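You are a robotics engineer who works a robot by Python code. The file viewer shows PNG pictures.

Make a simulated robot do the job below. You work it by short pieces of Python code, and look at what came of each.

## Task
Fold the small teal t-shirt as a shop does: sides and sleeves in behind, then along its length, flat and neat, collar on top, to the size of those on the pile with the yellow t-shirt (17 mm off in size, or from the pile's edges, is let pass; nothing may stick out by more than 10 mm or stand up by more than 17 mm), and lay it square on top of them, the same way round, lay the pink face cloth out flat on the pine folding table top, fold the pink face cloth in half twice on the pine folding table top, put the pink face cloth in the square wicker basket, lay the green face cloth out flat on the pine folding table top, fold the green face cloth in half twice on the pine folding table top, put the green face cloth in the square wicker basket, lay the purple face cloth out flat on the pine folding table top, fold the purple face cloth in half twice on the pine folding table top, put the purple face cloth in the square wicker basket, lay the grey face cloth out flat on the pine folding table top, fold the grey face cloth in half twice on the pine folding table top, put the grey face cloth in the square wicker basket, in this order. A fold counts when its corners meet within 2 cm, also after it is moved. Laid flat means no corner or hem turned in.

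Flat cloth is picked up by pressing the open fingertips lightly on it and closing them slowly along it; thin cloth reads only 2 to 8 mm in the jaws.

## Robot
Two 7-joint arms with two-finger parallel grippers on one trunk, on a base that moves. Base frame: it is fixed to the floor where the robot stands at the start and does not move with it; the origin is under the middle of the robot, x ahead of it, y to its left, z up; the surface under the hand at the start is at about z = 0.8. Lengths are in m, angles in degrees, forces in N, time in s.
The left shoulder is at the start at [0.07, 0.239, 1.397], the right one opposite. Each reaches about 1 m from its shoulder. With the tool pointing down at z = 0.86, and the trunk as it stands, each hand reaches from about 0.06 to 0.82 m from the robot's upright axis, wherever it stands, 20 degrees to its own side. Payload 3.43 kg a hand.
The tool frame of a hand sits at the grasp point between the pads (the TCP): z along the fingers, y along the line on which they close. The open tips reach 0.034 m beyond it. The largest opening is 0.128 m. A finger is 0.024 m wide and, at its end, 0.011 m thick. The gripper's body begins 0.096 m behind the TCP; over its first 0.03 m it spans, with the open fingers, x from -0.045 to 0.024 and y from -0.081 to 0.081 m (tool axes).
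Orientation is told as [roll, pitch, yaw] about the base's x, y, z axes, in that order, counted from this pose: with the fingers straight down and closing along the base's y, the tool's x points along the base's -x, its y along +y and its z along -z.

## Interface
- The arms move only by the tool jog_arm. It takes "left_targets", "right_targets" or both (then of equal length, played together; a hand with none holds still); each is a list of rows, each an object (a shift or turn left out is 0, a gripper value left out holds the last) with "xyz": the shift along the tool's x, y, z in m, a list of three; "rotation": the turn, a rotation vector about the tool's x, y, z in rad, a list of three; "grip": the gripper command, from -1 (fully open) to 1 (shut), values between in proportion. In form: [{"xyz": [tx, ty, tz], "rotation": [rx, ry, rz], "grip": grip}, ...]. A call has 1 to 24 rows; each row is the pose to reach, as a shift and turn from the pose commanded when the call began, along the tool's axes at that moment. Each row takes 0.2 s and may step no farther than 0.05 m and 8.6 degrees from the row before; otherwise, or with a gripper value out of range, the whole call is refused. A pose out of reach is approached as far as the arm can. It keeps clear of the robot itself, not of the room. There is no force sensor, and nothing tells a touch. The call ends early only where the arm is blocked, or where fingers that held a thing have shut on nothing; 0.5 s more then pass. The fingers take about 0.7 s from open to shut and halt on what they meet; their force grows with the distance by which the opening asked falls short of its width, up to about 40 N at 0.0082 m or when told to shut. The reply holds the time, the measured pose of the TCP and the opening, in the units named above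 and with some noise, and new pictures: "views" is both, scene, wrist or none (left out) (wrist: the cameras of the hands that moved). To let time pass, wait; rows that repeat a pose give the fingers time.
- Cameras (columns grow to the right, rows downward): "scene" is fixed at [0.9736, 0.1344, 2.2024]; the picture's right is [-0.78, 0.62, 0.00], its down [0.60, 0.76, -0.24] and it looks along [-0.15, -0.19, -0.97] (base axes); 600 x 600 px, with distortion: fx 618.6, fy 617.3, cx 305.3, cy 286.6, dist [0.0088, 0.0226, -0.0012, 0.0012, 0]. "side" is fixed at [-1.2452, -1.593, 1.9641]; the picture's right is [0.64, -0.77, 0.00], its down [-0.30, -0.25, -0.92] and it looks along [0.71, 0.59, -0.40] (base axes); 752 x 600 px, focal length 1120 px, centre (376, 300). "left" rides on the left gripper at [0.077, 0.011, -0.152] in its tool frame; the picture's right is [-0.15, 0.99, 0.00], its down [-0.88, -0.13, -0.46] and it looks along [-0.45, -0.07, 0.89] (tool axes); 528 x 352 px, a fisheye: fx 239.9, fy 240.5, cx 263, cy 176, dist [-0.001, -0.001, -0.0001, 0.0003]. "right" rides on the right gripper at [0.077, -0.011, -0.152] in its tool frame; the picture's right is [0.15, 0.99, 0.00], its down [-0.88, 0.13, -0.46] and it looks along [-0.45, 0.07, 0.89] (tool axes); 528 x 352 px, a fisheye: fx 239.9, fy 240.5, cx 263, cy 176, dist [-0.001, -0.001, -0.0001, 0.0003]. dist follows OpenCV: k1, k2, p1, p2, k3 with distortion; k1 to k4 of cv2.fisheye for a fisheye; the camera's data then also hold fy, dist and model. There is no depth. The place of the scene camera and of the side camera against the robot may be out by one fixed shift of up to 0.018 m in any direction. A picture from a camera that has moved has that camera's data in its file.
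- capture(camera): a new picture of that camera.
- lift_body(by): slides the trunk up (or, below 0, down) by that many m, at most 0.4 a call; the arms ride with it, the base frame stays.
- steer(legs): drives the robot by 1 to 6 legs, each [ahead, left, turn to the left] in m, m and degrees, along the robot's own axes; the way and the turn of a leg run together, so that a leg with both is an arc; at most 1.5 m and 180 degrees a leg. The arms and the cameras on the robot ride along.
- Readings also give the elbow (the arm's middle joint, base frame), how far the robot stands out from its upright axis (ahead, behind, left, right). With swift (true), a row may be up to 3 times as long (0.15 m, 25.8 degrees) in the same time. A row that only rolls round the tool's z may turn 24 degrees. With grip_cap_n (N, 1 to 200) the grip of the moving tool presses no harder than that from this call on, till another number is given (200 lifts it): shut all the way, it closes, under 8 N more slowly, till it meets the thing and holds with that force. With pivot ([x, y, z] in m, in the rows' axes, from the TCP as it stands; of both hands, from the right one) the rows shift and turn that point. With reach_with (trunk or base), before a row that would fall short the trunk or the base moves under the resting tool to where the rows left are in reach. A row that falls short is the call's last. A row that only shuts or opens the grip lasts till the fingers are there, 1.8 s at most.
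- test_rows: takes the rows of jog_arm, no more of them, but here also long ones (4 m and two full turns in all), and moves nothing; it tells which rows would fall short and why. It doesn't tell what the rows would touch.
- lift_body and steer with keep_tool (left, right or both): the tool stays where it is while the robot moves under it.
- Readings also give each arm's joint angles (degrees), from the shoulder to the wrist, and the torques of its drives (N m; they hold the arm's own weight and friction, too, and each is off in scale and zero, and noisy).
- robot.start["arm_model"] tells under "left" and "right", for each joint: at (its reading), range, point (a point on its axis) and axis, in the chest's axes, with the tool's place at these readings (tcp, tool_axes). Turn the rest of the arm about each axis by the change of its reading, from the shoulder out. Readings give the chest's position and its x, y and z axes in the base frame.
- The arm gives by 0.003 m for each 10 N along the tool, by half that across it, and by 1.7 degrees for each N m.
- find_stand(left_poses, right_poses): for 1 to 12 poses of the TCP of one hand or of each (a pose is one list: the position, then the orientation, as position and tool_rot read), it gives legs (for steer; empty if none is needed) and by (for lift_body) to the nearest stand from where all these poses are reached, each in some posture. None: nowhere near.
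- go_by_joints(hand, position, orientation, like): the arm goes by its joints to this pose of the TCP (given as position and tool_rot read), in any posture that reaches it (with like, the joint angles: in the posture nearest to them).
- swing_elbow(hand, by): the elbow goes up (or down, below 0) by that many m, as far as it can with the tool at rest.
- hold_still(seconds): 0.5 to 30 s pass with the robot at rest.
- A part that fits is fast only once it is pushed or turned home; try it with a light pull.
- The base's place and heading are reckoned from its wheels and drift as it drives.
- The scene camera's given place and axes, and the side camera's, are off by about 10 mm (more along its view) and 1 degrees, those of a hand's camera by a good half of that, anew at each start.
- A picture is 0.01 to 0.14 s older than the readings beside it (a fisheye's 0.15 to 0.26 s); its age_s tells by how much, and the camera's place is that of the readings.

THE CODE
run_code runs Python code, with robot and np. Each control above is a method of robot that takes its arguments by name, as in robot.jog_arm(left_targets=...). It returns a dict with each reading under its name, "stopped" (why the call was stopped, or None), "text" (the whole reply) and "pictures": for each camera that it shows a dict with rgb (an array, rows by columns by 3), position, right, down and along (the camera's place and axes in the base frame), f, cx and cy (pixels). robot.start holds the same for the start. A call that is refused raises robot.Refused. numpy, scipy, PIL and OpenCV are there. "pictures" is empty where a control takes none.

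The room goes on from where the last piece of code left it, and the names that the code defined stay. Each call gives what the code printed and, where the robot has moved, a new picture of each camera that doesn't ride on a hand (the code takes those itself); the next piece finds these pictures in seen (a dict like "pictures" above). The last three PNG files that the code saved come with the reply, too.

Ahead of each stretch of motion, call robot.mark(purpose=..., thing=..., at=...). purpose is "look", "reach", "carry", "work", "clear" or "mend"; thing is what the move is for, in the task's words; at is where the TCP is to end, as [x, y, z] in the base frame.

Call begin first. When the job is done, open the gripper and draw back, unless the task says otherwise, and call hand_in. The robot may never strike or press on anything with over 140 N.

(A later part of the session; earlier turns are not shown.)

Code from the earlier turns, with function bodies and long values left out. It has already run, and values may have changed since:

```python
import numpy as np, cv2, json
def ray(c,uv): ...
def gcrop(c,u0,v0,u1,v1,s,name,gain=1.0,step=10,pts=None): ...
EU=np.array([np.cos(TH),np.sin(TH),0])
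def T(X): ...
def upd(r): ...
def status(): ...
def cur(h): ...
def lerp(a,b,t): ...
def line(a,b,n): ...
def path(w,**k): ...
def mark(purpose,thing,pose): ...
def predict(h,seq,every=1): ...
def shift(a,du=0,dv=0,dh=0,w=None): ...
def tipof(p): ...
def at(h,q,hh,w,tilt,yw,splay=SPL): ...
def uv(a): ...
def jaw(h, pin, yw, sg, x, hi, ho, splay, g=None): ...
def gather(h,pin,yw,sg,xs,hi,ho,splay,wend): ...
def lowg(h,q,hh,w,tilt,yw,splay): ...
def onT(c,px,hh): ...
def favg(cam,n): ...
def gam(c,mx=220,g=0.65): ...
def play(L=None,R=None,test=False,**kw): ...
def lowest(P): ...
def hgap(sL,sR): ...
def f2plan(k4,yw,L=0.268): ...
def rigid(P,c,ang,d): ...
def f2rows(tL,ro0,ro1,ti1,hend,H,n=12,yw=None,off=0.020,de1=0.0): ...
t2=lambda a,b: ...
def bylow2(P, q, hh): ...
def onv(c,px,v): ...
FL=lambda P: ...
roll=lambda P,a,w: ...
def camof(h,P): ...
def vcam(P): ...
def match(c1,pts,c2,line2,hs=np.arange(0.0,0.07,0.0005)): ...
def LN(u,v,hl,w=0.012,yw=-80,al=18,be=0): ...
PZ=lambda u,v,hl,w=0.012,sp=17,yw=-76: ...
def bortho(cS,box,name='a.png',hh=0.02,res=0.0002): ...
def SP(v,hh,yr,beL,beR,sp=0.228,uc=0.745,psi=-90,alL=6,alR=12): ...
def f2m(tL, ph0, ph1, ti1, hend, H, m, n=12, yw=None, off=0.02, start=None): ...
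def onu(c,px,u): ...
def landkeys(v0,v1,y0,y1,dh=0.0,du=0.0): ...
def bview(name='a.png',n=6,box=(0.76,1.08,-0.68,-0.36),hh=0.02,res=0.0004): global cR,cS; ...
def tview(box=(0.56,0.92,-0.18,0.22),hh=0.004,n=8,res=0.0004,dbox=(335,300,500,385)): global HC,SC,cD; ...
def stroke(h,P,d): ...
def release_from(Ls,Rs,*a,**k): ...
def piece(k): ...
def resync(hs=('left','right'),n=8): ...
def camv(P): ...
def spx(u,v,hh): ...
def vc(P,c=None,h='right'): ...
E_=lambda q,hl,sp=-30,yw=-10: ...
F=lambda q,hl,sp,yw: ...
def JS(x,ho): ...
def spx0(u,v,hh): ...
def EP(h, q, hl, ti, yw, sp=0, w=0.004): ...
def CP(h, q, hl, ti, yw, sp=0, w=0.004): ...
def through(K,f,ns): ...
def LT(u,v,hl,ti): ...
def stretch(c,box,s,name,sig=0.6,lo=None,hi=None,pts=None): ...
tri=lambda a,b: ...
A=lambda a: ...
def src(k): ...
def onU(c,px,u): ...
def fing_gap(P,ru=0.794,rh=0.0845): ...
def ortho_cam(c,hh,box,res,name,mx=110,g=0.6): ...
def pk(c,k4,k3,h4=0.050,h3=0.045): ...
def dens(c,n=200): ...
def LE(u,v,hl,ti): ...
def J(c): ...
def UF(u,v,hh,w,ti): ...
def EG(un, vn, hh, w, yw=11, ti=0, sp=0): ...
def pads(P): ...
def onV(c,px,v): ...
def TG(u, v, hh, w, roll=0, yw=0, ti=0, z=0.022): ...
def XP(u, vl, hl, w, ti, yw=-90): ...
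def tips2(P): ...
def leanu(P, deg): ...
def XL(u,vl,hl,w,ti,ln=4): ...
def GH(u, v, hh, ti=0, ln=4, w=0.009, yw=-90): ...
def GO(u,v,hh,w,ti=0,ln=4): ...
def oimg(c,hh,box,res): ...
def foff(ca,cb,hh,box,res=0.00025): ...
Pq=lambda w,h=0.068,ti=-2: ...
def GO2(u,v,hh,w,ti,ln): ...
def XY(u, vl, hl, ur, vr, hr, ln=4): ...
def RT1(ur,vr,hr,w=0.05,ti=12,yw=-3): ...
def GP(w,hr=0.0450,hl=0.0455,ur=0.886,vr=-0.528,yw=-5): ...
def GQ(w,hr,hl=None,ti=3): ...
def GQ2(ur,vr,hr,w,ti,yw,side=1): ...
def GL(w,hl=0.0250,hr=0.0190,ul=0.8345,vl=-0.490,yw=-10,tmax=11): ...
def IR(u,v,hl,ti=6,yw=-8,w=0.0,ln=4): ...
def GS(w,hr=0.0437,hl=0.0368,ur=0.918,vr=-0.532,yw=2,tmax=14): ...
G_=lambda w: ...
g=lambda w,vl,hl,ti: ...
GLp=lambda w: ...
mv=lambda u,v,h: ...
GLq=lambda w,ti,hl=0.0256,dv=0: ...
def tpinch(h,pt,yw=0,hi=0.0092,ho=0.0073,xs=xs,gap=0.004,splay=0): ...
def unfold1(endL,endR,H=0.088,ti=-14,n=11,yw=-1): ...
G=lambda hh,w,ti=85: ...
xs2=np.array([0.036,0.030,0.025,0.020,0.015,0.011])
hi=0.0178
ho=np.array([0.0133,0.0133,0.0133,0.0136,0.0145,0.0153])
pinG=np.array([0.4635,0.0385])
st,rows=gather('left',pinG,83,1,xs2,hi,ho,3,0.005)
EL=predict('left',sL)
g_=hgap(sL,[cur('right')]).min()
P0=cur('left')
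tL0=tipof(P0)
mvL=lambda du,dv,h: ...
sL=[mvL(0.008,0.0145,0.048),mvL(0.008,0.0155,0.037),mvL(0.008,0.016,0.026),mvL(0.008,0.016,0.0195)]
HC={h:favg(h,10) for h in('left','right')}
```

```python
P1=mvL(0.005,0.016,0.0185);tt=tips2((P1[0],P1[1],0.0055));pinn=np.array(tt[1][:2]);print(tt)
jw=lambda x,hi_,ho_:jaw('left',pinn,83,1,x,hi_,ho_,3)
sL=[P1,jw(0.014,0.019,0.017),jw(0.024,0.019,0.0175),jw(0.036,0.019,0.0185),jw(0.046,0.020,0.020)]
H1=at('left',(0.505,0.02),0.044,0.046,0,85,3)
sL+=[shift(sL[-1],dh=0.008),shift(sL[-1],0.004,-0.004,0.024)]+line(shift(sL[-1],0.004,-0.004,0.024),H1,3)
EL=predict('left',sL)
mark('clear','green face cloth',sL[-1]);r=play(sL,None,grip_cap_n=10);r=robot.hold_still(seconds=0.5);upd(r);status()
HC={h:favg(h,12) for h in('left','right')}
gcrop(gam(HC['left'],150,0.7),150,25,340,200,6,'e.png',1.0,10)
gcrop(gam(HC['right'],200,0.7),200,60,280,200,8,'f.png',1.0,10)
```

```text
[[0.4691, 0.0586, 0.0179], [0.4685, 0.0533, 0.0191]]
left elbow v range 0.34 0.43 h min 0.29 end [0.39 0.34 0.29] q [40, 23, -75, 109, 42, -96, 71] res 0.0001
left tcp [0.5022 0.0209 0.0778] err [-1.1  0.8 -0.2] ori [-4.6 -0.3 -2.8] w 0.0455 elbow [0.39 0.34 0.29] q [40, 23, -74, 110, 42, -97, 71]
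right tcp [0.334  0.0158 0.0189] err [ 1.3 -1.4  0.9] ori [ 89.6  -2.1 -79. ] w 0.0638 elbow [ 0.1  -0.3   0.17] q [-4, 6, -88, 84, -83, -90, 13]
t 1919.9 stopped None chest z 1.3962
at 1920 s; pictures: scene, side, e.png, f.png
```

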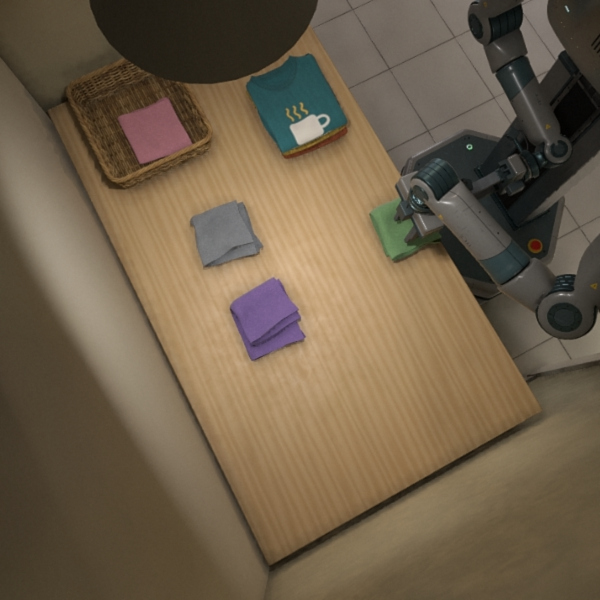

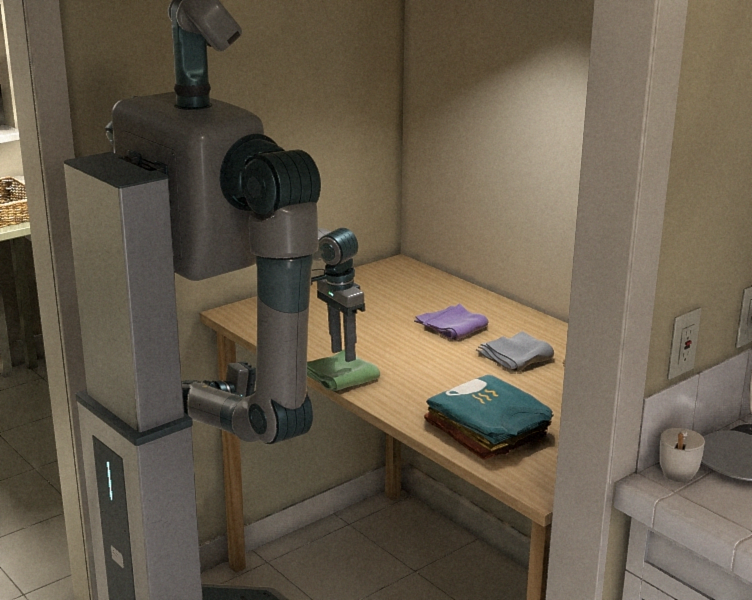

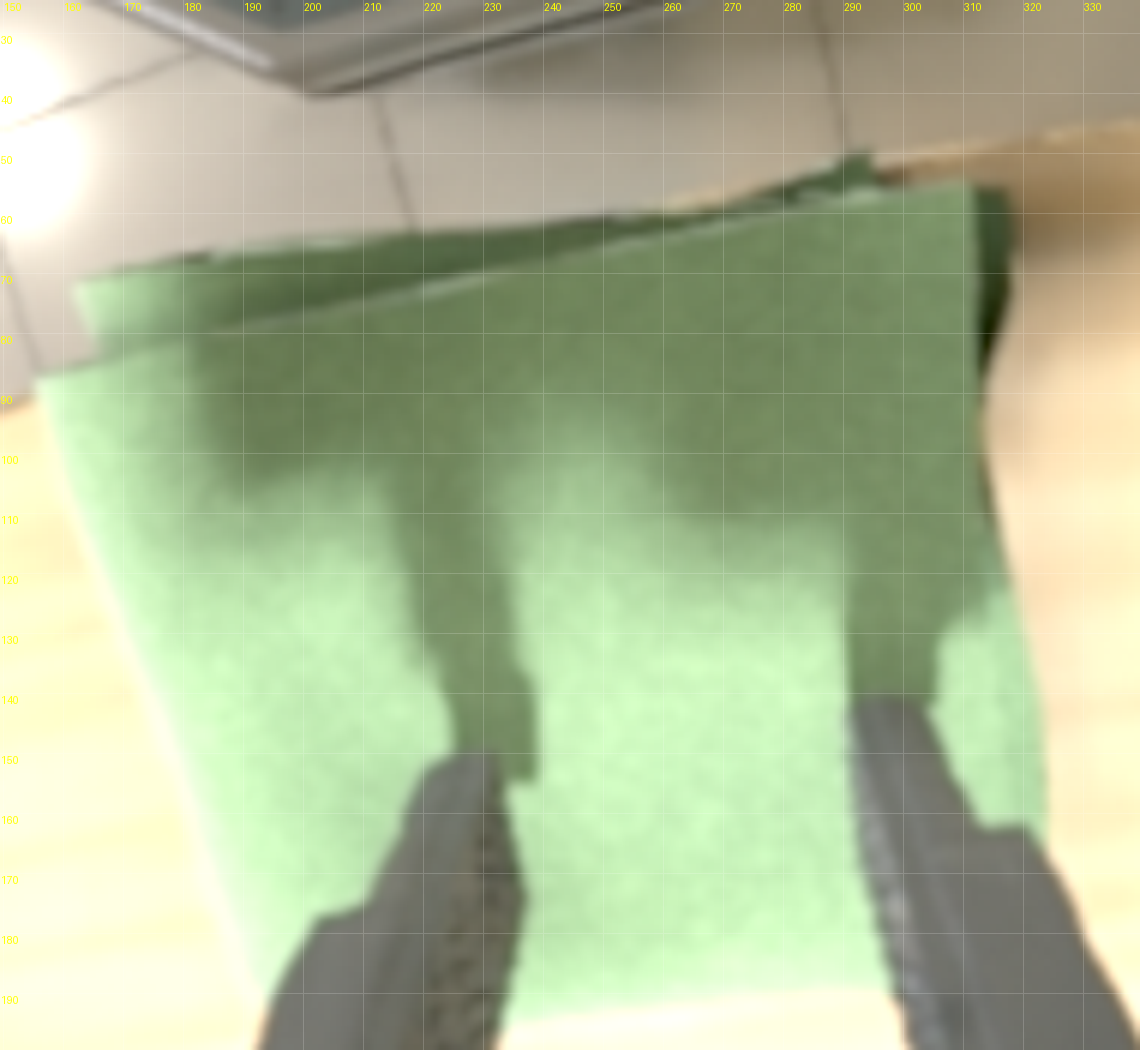

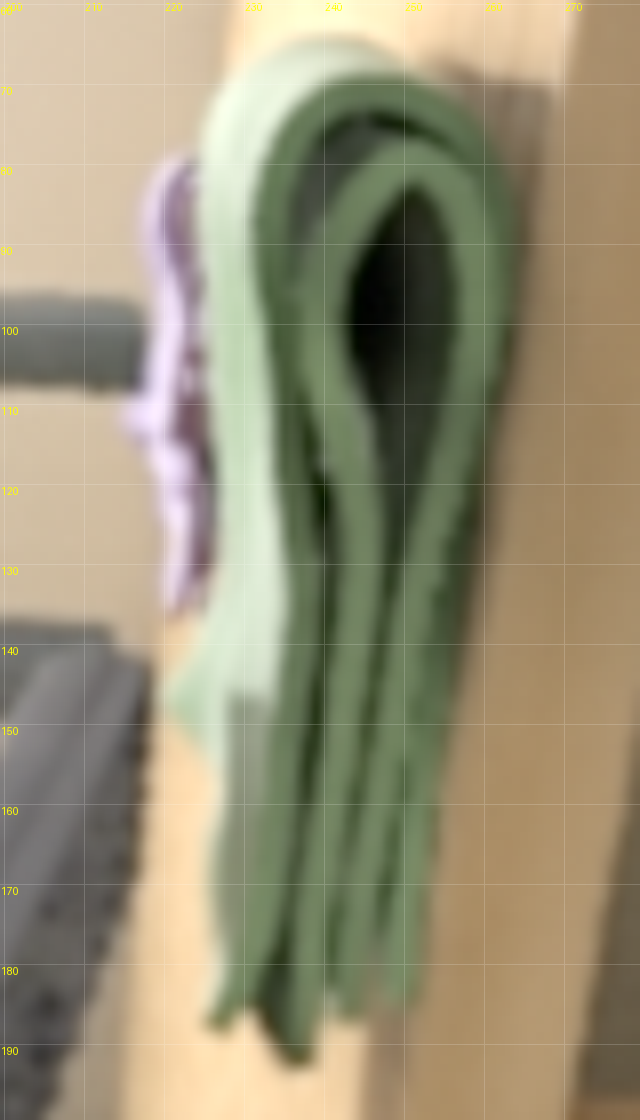

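```python
print('k4',t2((312,55),(226.5,188)),'k3',t2((318.3,56),(237,192.5)),'k1',t2((295,49.5),(249.5,185.5)))
d=ray(HC['right'],(243,187))[0];p=HC['right']['position']
for u_ in(0.432,0.436,0.44):
    s=(u_-T(p)[0])/(d@EU);print('k2',T(p+d*s).round(4))
for nm,px,hh in (('tube near inner',(162,72),0.016),('tube near outer',(155,88),0.018),('outer hem',(260,62),0.022),('outer hem',(220,73),0.022),('inner hem',(250,61),0.012),('inner hem',(220,63),0.012)): print(nm,onT(HC['left'],px,hh).round(4))
```

```text
k4 (array([0.4332, 0.0757, 0.0268]), [0.0011, 0.0011]) k3 (array([0.436 , 0.083 , 0.0137]), [0.0015, 0.0015]) k1 (array([0.427 , 0.0671, 0.002 ]), [0.0004, 0.0004])
k2 [0.432  0.0716 0.0081]
k2 [0.436  0.0737 0.0073]
k2 [0.44   0.0759 0.0066]
tube near inner [ 0.4143 -0.0489  0.016 ]
tube near outer [ 0.4257 -0.0595  0.018 ]
outer hem [0.4305 0.0354 0.022 ]
outer hem [0.4311 0.0018 0.022 ]
inner hem [0.4282 0.0272 0.012 ]
inner hem [0.4232 0.0022 0.012 ]
at 1920 s; pictures: none, as the robot has not moved
```

```python
cr=np.array([0.462,-0.043])
PRS=lambda dv,hh,w=0.0:at('left',cr+uv(85)*dv,hh,w,0,85,3)
sL=path([cur('left'),at('left',(0.478,-0.022),0.048,0.012,0,85,3),PRS(0,0.042),PRS(0,0.031)],step=0.018)+[PRS(0,0.0255),PRS(-0.002,0.0238),PRS(-0.005,0.0235),PRS(-0.008,0.0235)]
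EL=predict('left',sL);g_=hgap(sL,[cur('right')]).min();print(g_)
if g_>0.02:
    mark('mend','green face cloth',sL[-1]);r=play(sL,None,grip_cap_n=10);status()
    HC={h:favg(h,12) for h in('left','right')}
    gcrop(gam(HC['left'],150,0.7),210,50,400,200,6,'e.png',1.0,10)
    gcrop(gam(HC['right'],200,0.7),200,55,280,200,8,'f.png',1.0,10)
```

```text
left elbow v range 0.28 0.34 h min 0.27 end [0.38 0.28 0.27] q [37, 15, -79, 107, 37, -98, 77] res 0.0001
0.082
left tcp [ 0.4589 -0.0502  0.0582] err [-0.6  0.6  0.7] ori [-4.9 -0.1 -2.7] w 0.0075 elbow [0.38 0.28 0.27] q [37, 15, -79, 108, 37, -99, 77]
right tcp [0.3339 0.0157 0.0189] err [ 1.2 -1.5  0.9] ori [ 89.6  -2.1 -79. ] w 0.0638 elbow [ 0.1  -0.3   0.17] q [-4, 6, -88, 84, -83, -90, 13]
t 1922.7 stopped None chest z 1.3955
at 1923 s; pictures: scene, side, e.png, f.png
```

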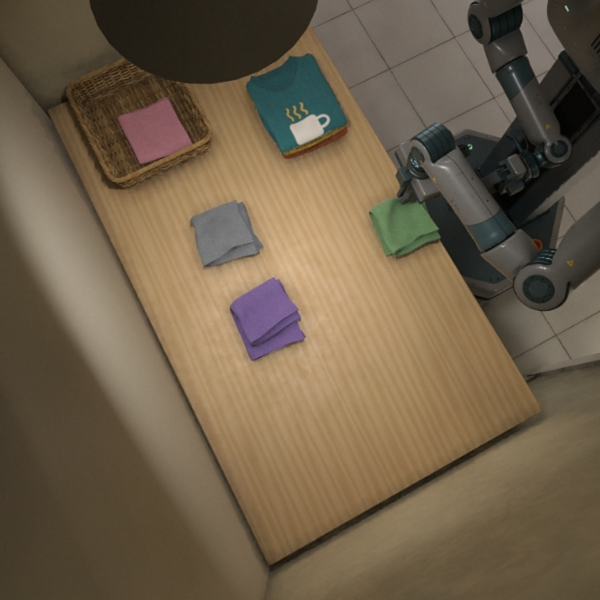

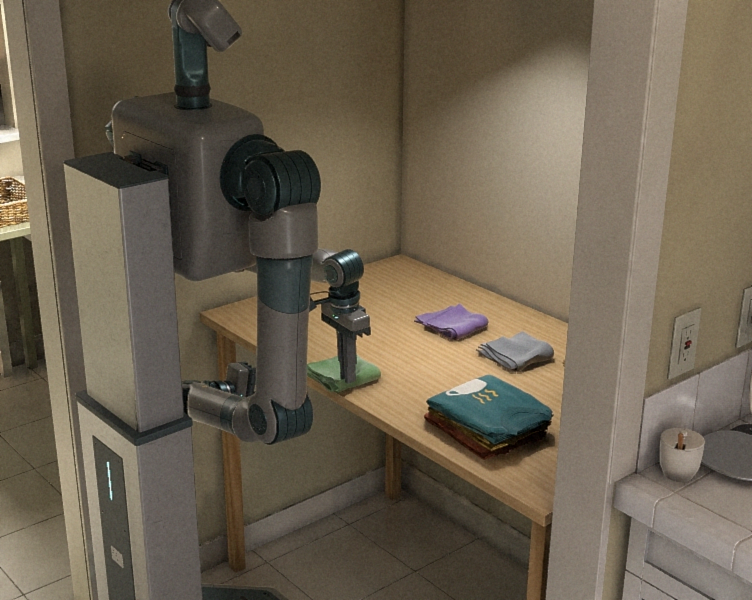

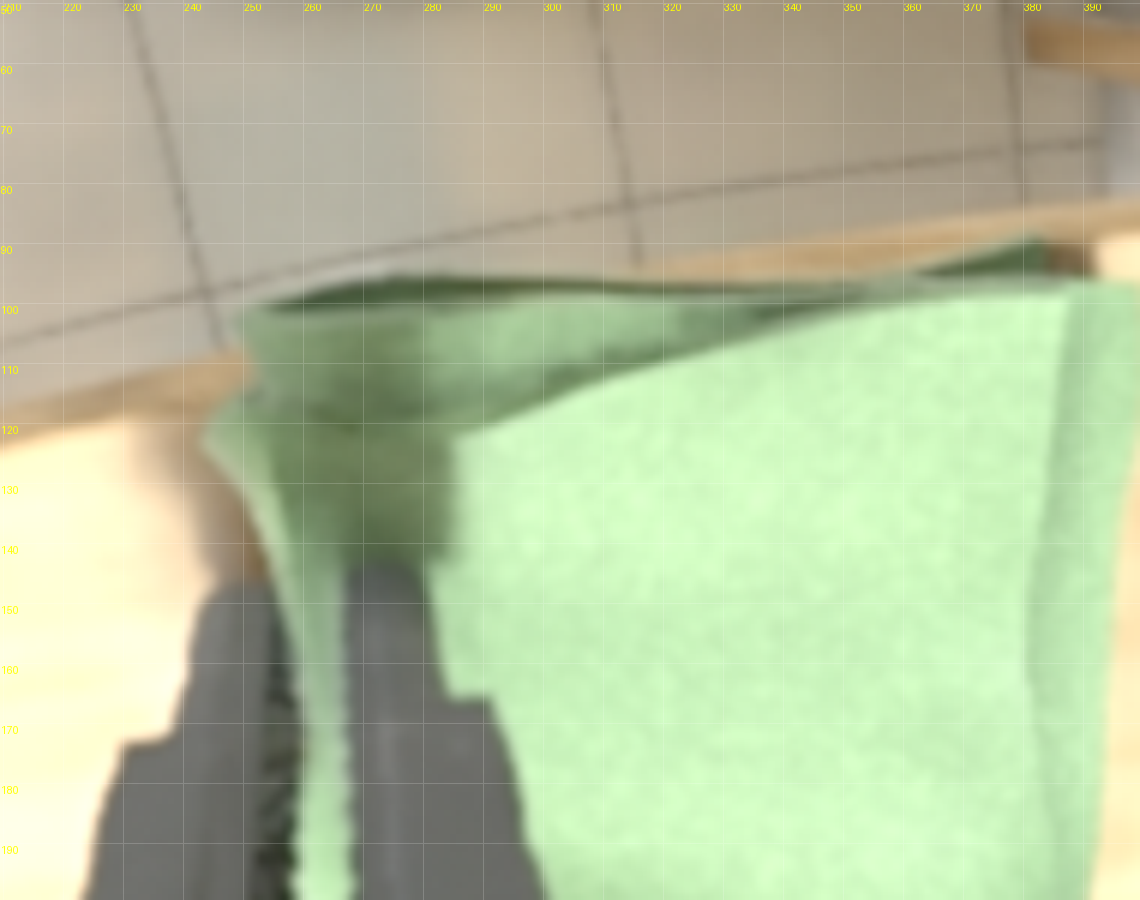

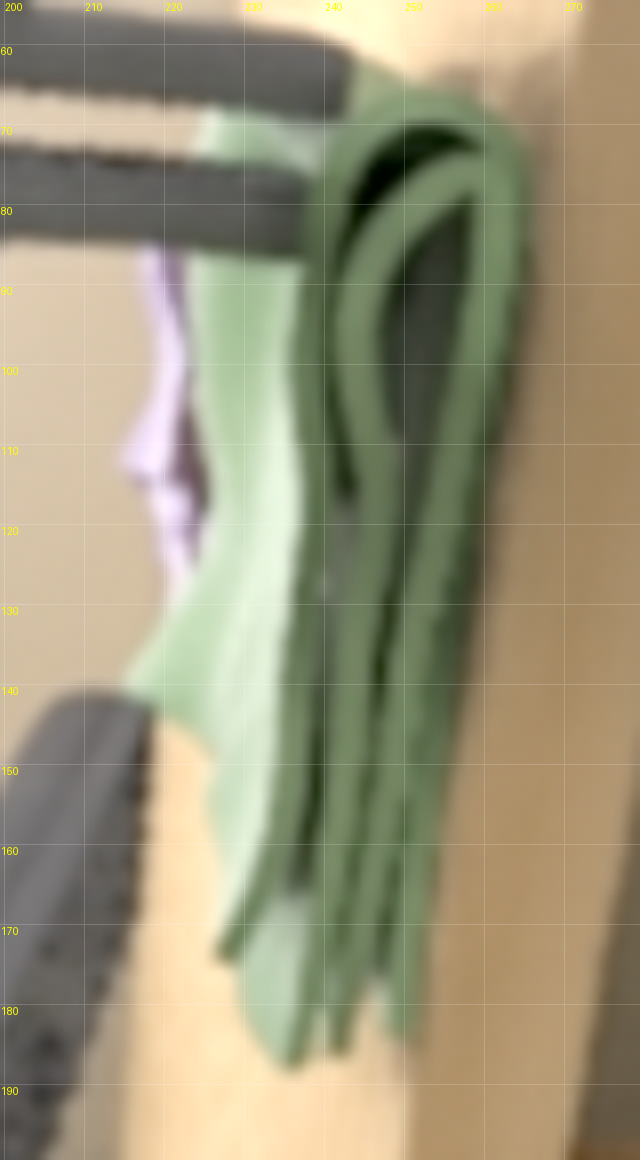

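```python
sL=[PRS(-0.0055,0.0235,0.0135),PRS(-0.0035,0.0237,0.0175)]
r=play(sL,None,grip_cap_n=20);status()
c1=favg('right',10);gcrop(gam(c1,200,0.7),200,55,280,200,8,'e.png',1.0,10)
sL=[PRS(-0.0035,0.028,0.0175),PRS(-0.002,0.038,0.019),PRS(0.004,0.046,0.022)]
r=play(sL,None,grip_cap_n=20);r=robot.hold_still(seconds=0.5);upd(r)
HC={h:favg(h,12) for h in('left','right')}
gcrop(gam(HC['left'],170,0.7),210,50,410,200,5,'a.png',1.0,10)
gcrop(gam(HC['right'],200,0.7),200,55,280,200,8,'f.png',1.0,10)
```

```text
left tcp [ 0.4591 -0.0461  0.0575] err [-0.8  0.2 -0.2] ori [-5.  -0.2 -2.8] w 0.0174 elbow [0.38 0.29 0.27] q [37, 16, -79, 108, 37, -98, 77]
right tcp [0.3339 0.0156 0.0189] err [ 1.3 -1.6  0.9] ori [ 89.6  -2.1 -79. ] w 0.0638 elbow [ 0.1  -0.3   0.17] q [-4, 6, -88, 84, -83, -90, 13]
t 1924.0 stopped None chest z 1.3955
at 1926 s; pictures: scene, side, e.png, a.png, f.png
```

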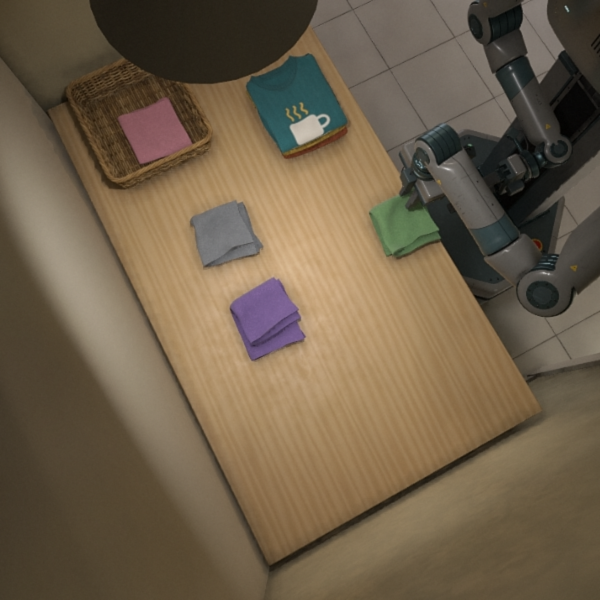

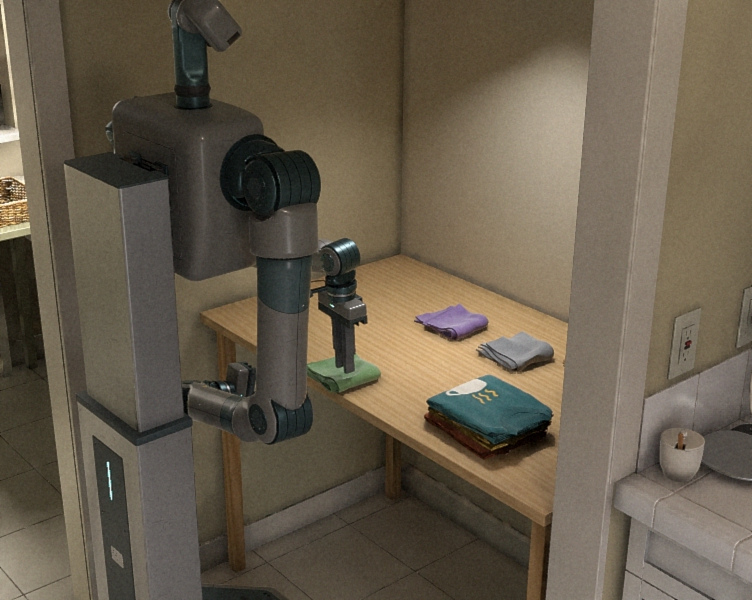

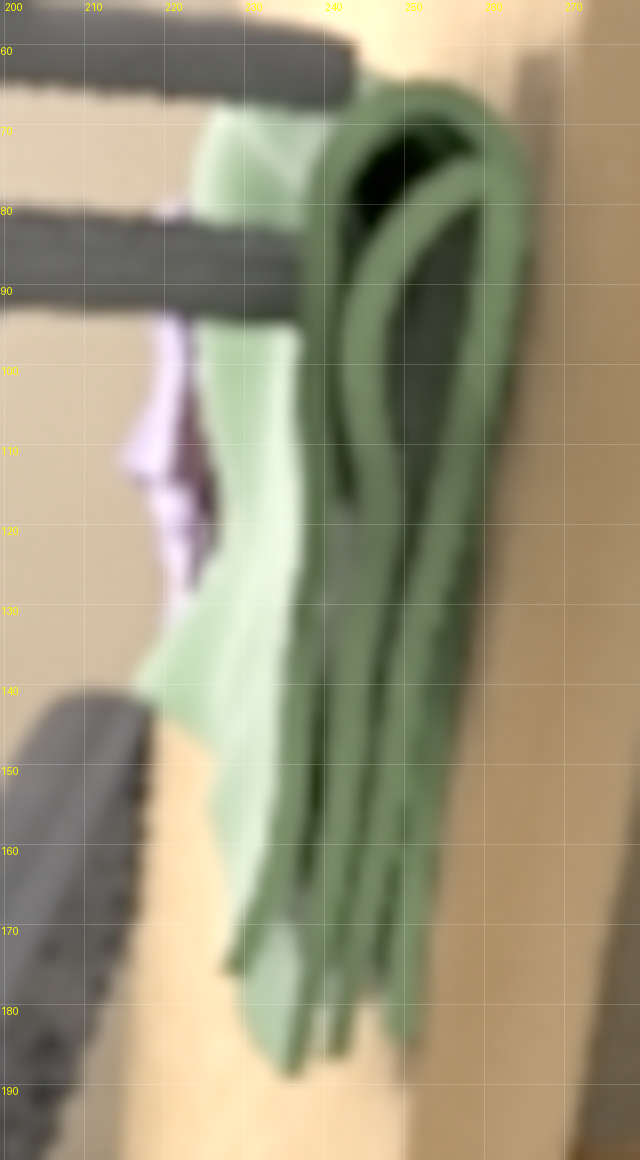

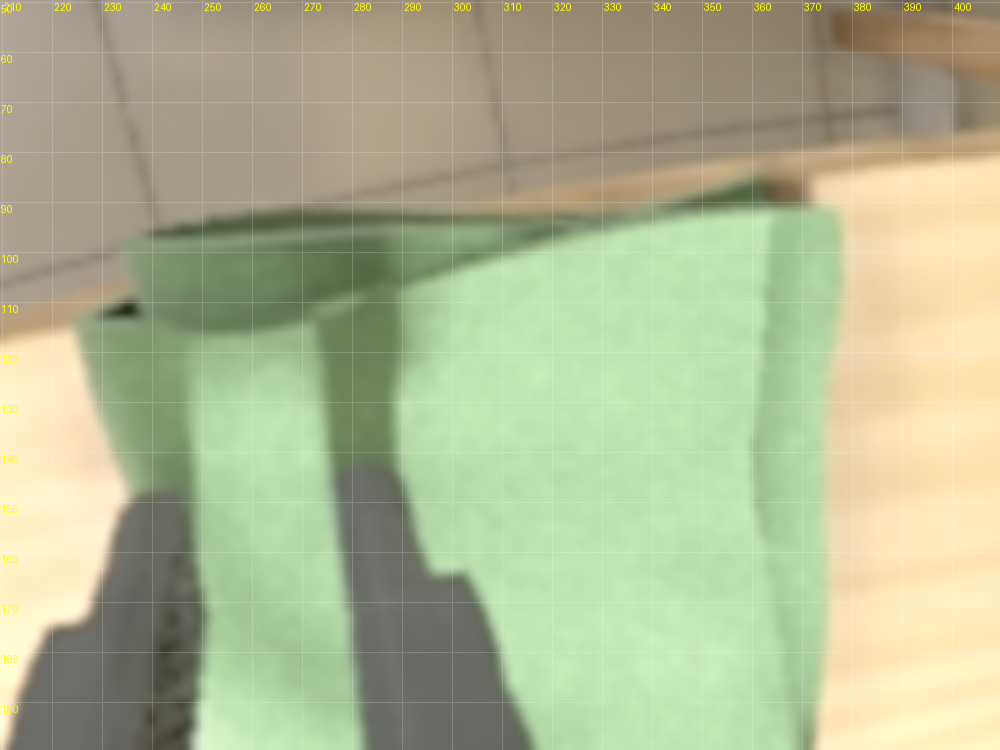

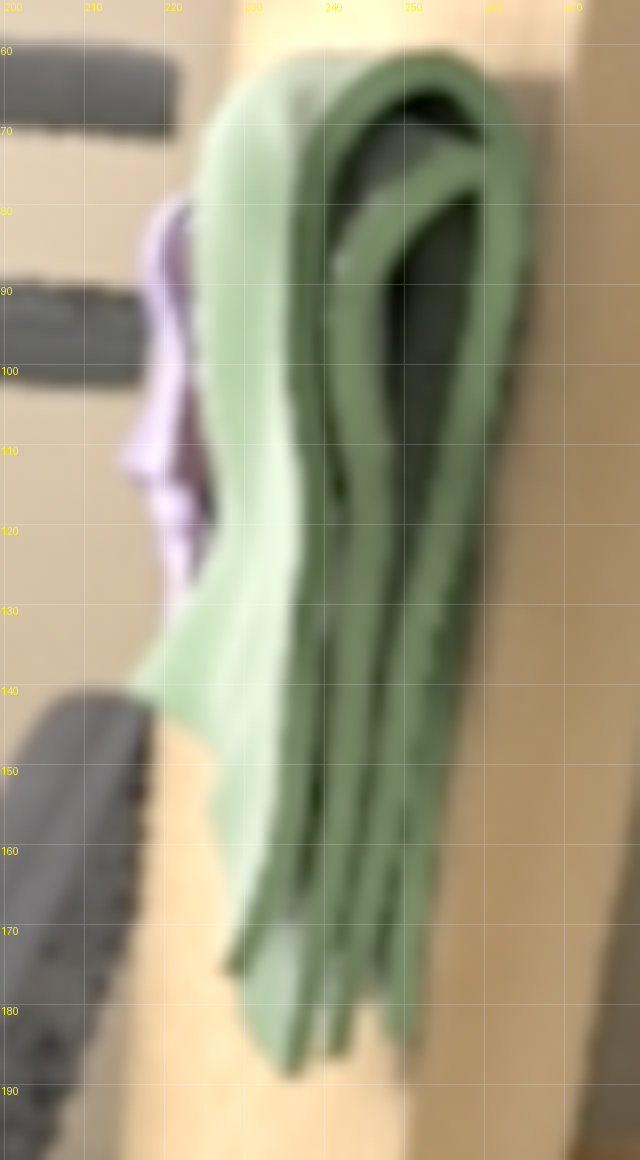

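```python
K4_,_=t2((363.5,91.5),(228.5,176));K3_,_=t2((377.5,92),(236,189.5));K1_,_=t2((363.5,84.5),(249.5,185.5));print('k4',K4_,'k3',K3_,'k1',K1_)
print('k3 hem',[onT(HC['left'],p_,0.014).round(4) for p_ in((378.5,100),(377,112),(375,125))])
NU=lambda vf,hh:lowg('left',(0.450,vf+0.0108),hh,0.022,10,86,3)
sL=path([cur('left'),at('left',(0.456,0.04),0.052,0.022,5,86,3),NU(0.088,0.04),NU(0.088,0.018)],step=0.025)+[NU(0.086,0.0122),NU(0.081,0.012),NU(0.076,0.012),NU(0.0725,0.012)]
EL=predict('left',sL);g_=hgap(sL,[cur('right')]).min();print(g_,lowest(sL[-1]))
if g_>0.02 and EL[:,1].max()<0.475:
    mark('mend','green face cloth',sL[-1]);r=play(sL,None,grip_cap_n=20);status()
    HC={h:favg(h,12) for h in('left','right')}
    gcrop(gam(HC['left'],150,0.7),130,70,290,200,6,'e.png',1.0,10)
    gcrop(gam(HC['right'],200,0.7),200,55,280,200,8,'f.png',1.0,10)
```

```text
k4 [0.4291 0.0581 0.0264] k3 [0.4342 0.0769 0.0157] k1 [0.4285 0.0685 0.0019]
k3 hem [array([0.4423, 0.0787, 0.014 ]), array([0.454 , 0.0762, 0.014 ]), array([0.4669, 0.0732, 0.014 ])]
left elbow v range 0.3 0.39 h min 0.28 end [0.36 0.38 0.29] q [37, 28, -81, 115, 36, -102, 75] res 0.0001
0.066 [0.43729758 0.07343822 0.00947138]
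left tcp [0.4478 0.0901 0.047 ] err [-0.7  1.8 -0.3] ori [-4.3  9.9 -3.5] w 0.0226 elbow [0.36 0.38 0.29] q [37, 29, -81, 116, 36, -102, 76]
right tcp [0.3339 0.0164 0.0184] err [ 1.2 -0.8  0.4] ori [ 89.6  -2.1 -79. ] w 0.0638 elbow [ 0.1  -0.3   0.17] q [-4, 6, -88, 84, -83, -90, 13]
t 1928.5 stopped None chest z 1.3953
at 1928 s; pictures: scene, side, e.png, f.png
```

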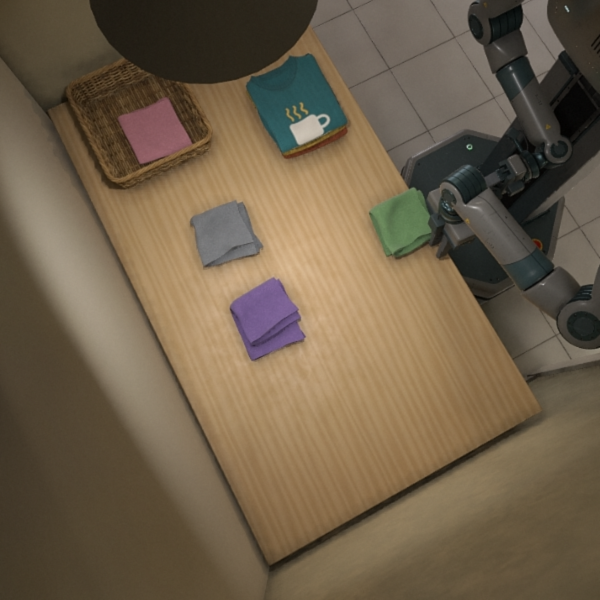

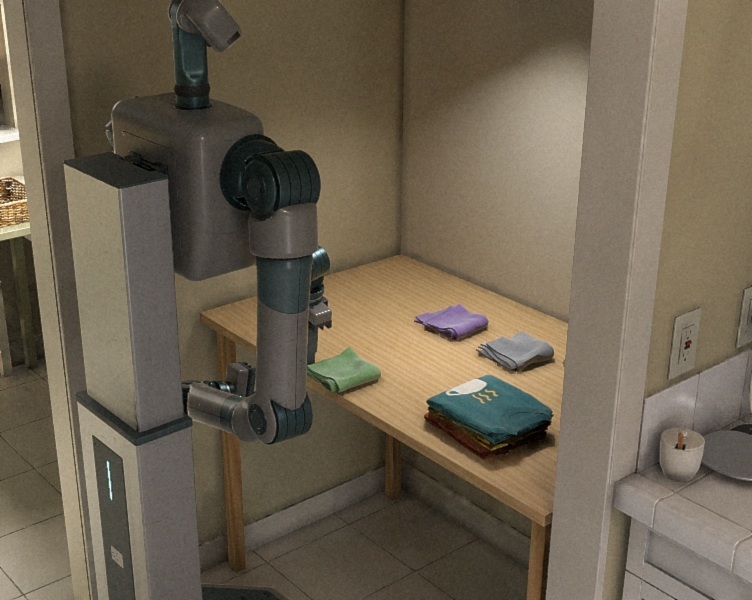

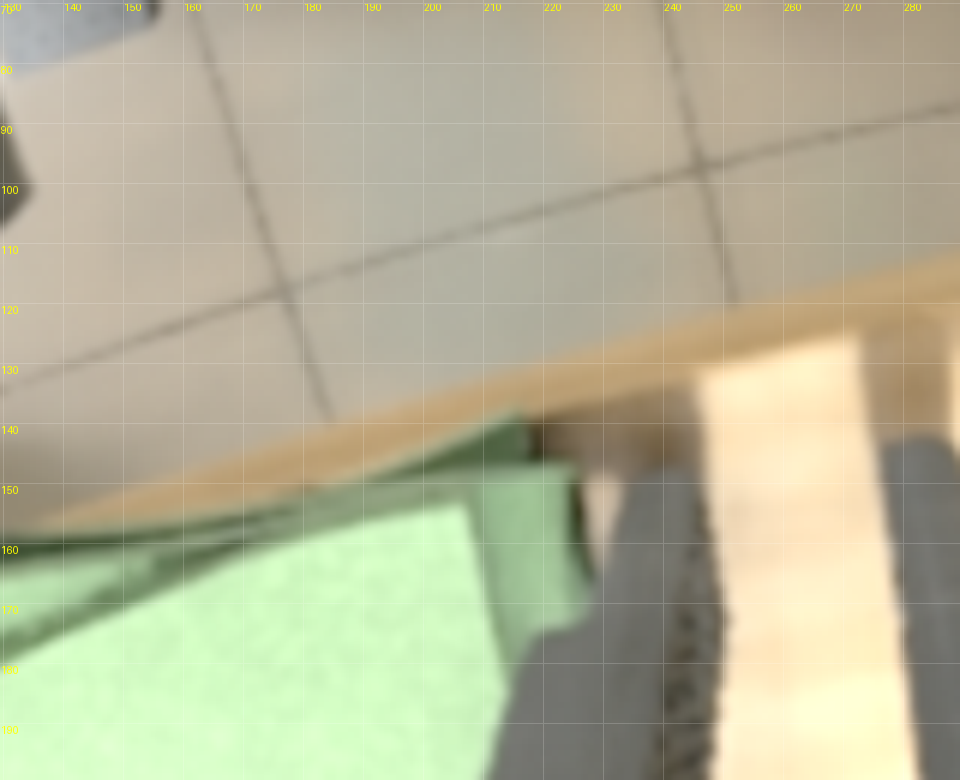

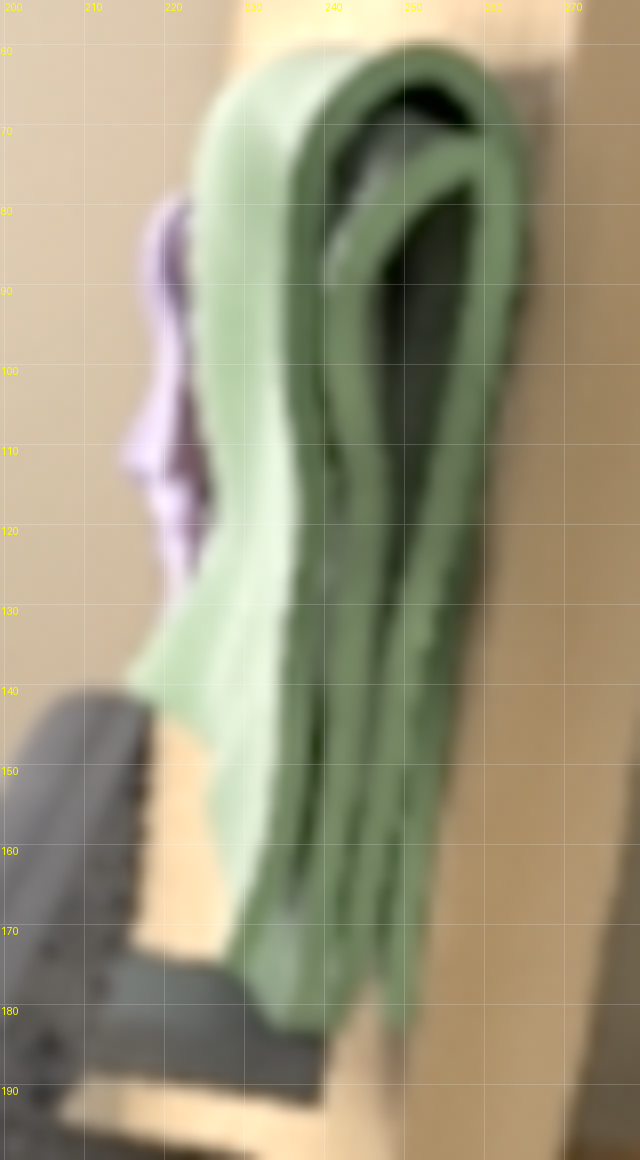

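```python
print('k4',t2((207,153.5),(227.5,174.5)),'hem',[onT(HC['left'],p_,0.026).round(4) for p_ in((210.5,170),(213.5,185))])
xs2=np.array([0.027,0.022,0.017,0.012])
hi=0.0205;ho=np.array([0.0196,0.0196,0.0198,0.020])
pinG=np.array([0.462,0.0365])
st,rows=gather('left',pinG,84,1,xs2,hi,ho,3,0.003)
print(tips2(st))
sL=[NU(0.076,0.0135),NU(0.078,0.024),lerp(NU(0.078,0.038),shift(st,dh=0.018),0.45),shift(st,dh=0.016),shift(st,dh=0.006),st]+rows+[rows[-1]]*2
sL+=[shift(sL[-1],dh=0.004),shift(sL[-1],0,0.001,0.008)]
EL=predict('left',sL);g_=hgap(sL,[cur('right')]).min();print(g_)
if g_>0.025 and EL[:,1].max()<0.475:
    mark('mend','green face cloth',rows[-1]);r=play(sL,None,grip_cap_n=12);status()
    HC={h:favg(h,10) for h in('left','right')}
    gcrop(gam(HC['left'],150,0.7),200,80,330,200,7,'e.png',1.0,10)
    gcrop(gam(HC['right'],200,0.7),200,55,280,200,8,'f.png',1.0,10)
```

```text
k4 (array([0.428 , 0.0557, 0.0269]), [0.0001, 0.0001]) hem [array([0.4419, 0.0539, 0.026 ]), array([0.4551, 0.052 , 0.026 ])]
[[0.4648, 0.0633, 0.0196], [0.462, 0.0365, 0.0205]]
left elbow v range 0.38 0.39 h min 0.29 end [0.36 0.38 0.29] q [37, 28, -77, 116, 40, -92, 72] res 0.0002
0.07
left tcp [0.4595 0.042  0.0618] err [-1.   1.4 -0.6] ori [-5.8 -2.6 -2.9] w 0.0 elbow [0.36 0.38 0.29] q [36, 28, -77, 117, 40, -93, 73]
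right tcp [0.3338 0.0165 0.0185] err [ 1.1 -0.7  0.5] ori [ 89.6  -2.1 -79. ] w 0.0638 elbow [ 0.1  -0.3   0.17] q [-4, 6, -88, 84, -83, -90, 13]
t 1931.8 stopped None chest z 1.396
at 1932 s; pictures: scene, side, e.png, f.png
```

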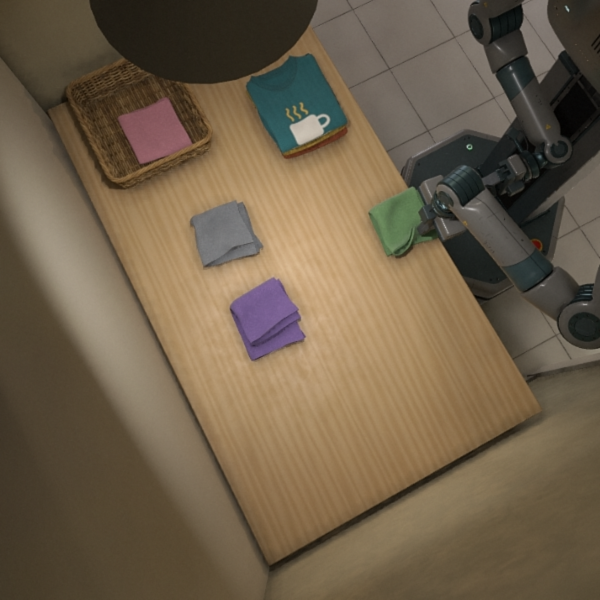

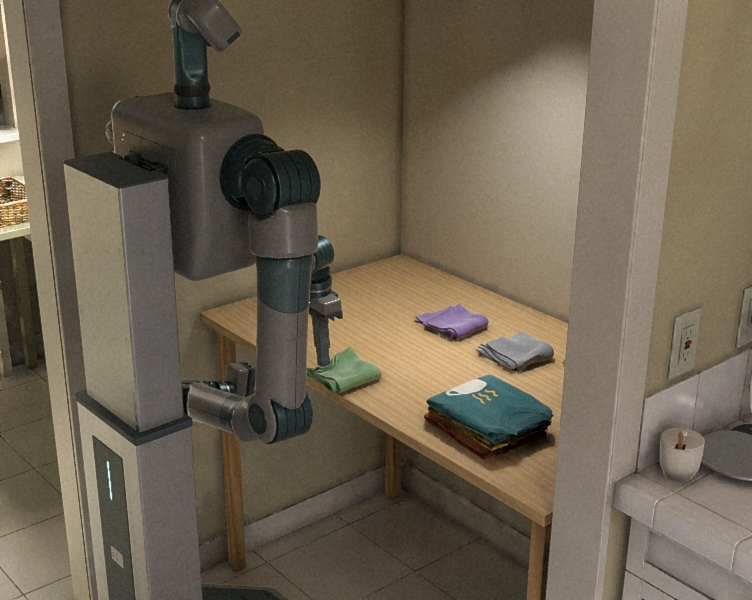

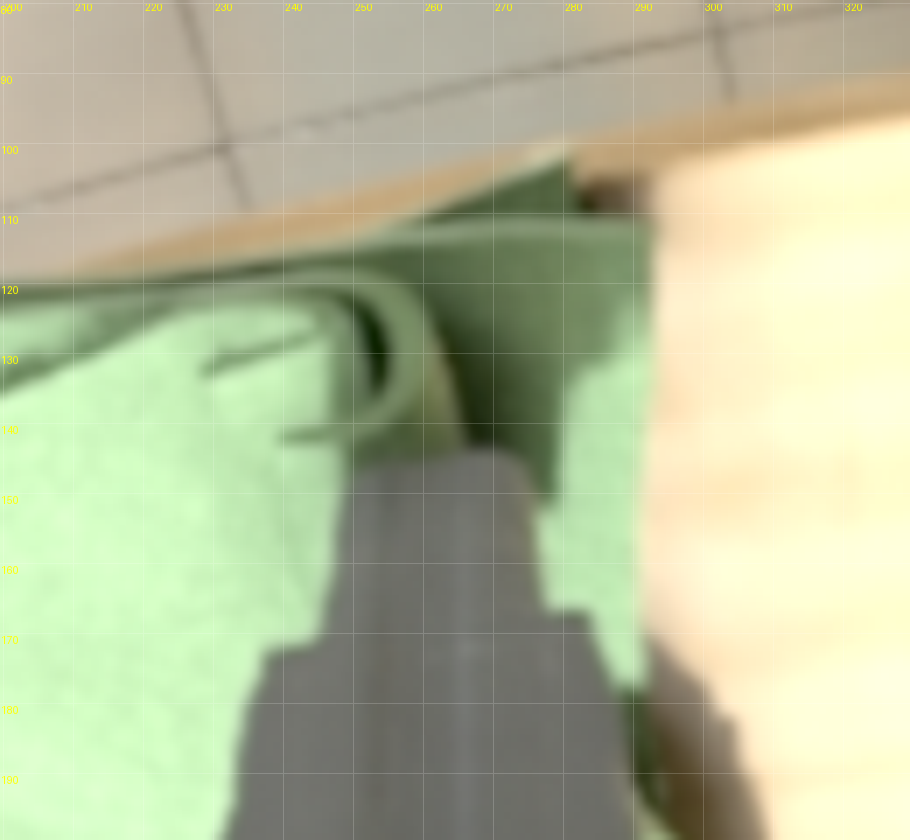

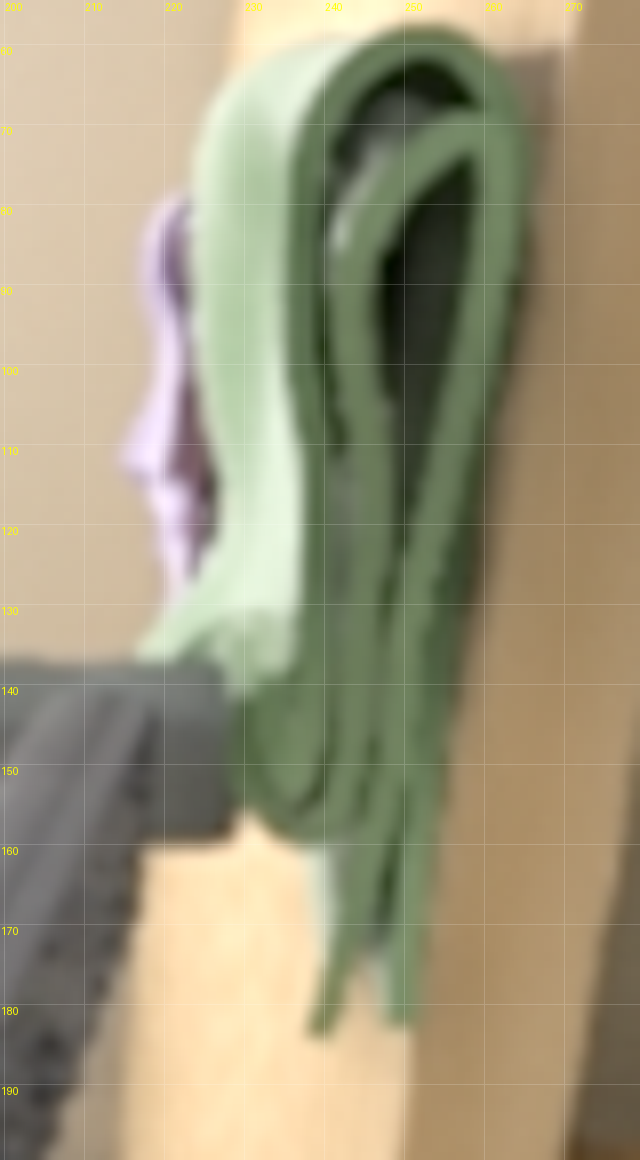

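```python
P0=cur('left');print(tipof(P0))
sL=[shift(P0,0.0,0.005,-0.001),shift(P0,0.001,0.013,-0.002),shift(P0,0.002,0.022,-0.003),shift(P0,0.002,0.031,-0.002),shift(P0,0.002,0.036,0.006),shift(P0,0.008,0.030,0.020,w=0.02)]
H1=at('left',(0.495,0.03),0.048,0.04,0,85,3);sL+=line(sL[-1],H1,2)
EL=predict('left',sL)
mark('mend','green face cloth',sL[3]);r=play(sL,None,grip_cap_n=20);r=robot.hold_still(seconds=0.6);upd(r);status()
HC={h:favg(h,12) for h in('left','right')}
gcrop(gam(HC['left'],150,0.7),150,35,340,200,6,'e.png',1.0,10)
gcrop(gam(HC['right'],200,0.7),200,55,280,200,8,'f.png',1.0,10)
```

```text
[0.46215666 0.03899049 0.0284375 ]
left elbow v range 0.36 0.41 h min 0.29 end [0.39 0.36 0.3 ] q [41, 25, -76, 112, 43, -96, 72] res 0.0001
left tcp [0.4931 0.0309 0.082 ] err [-0.1  0.7  0. ] ori [-4.9 -0.1 -3. ] w 0.0394 elbow [0.39 0.36 0.3 ] q [41, 25, -76, 113, 43, -97, 73]
right tcp [0.3338 0.0164 0.0184] err [ 1.1 -0.8  0.4] ori [ 89.6  -2.1 -79. ] w 0.0638 elbow [ 0.1  -0.3   0.17] q [-4, 6, -88, 84, -83, -90, 13]
t 1935.1 stopped None chest z 1.3953
at 1935 s; pictures: scene, side, e.png, f.png
```

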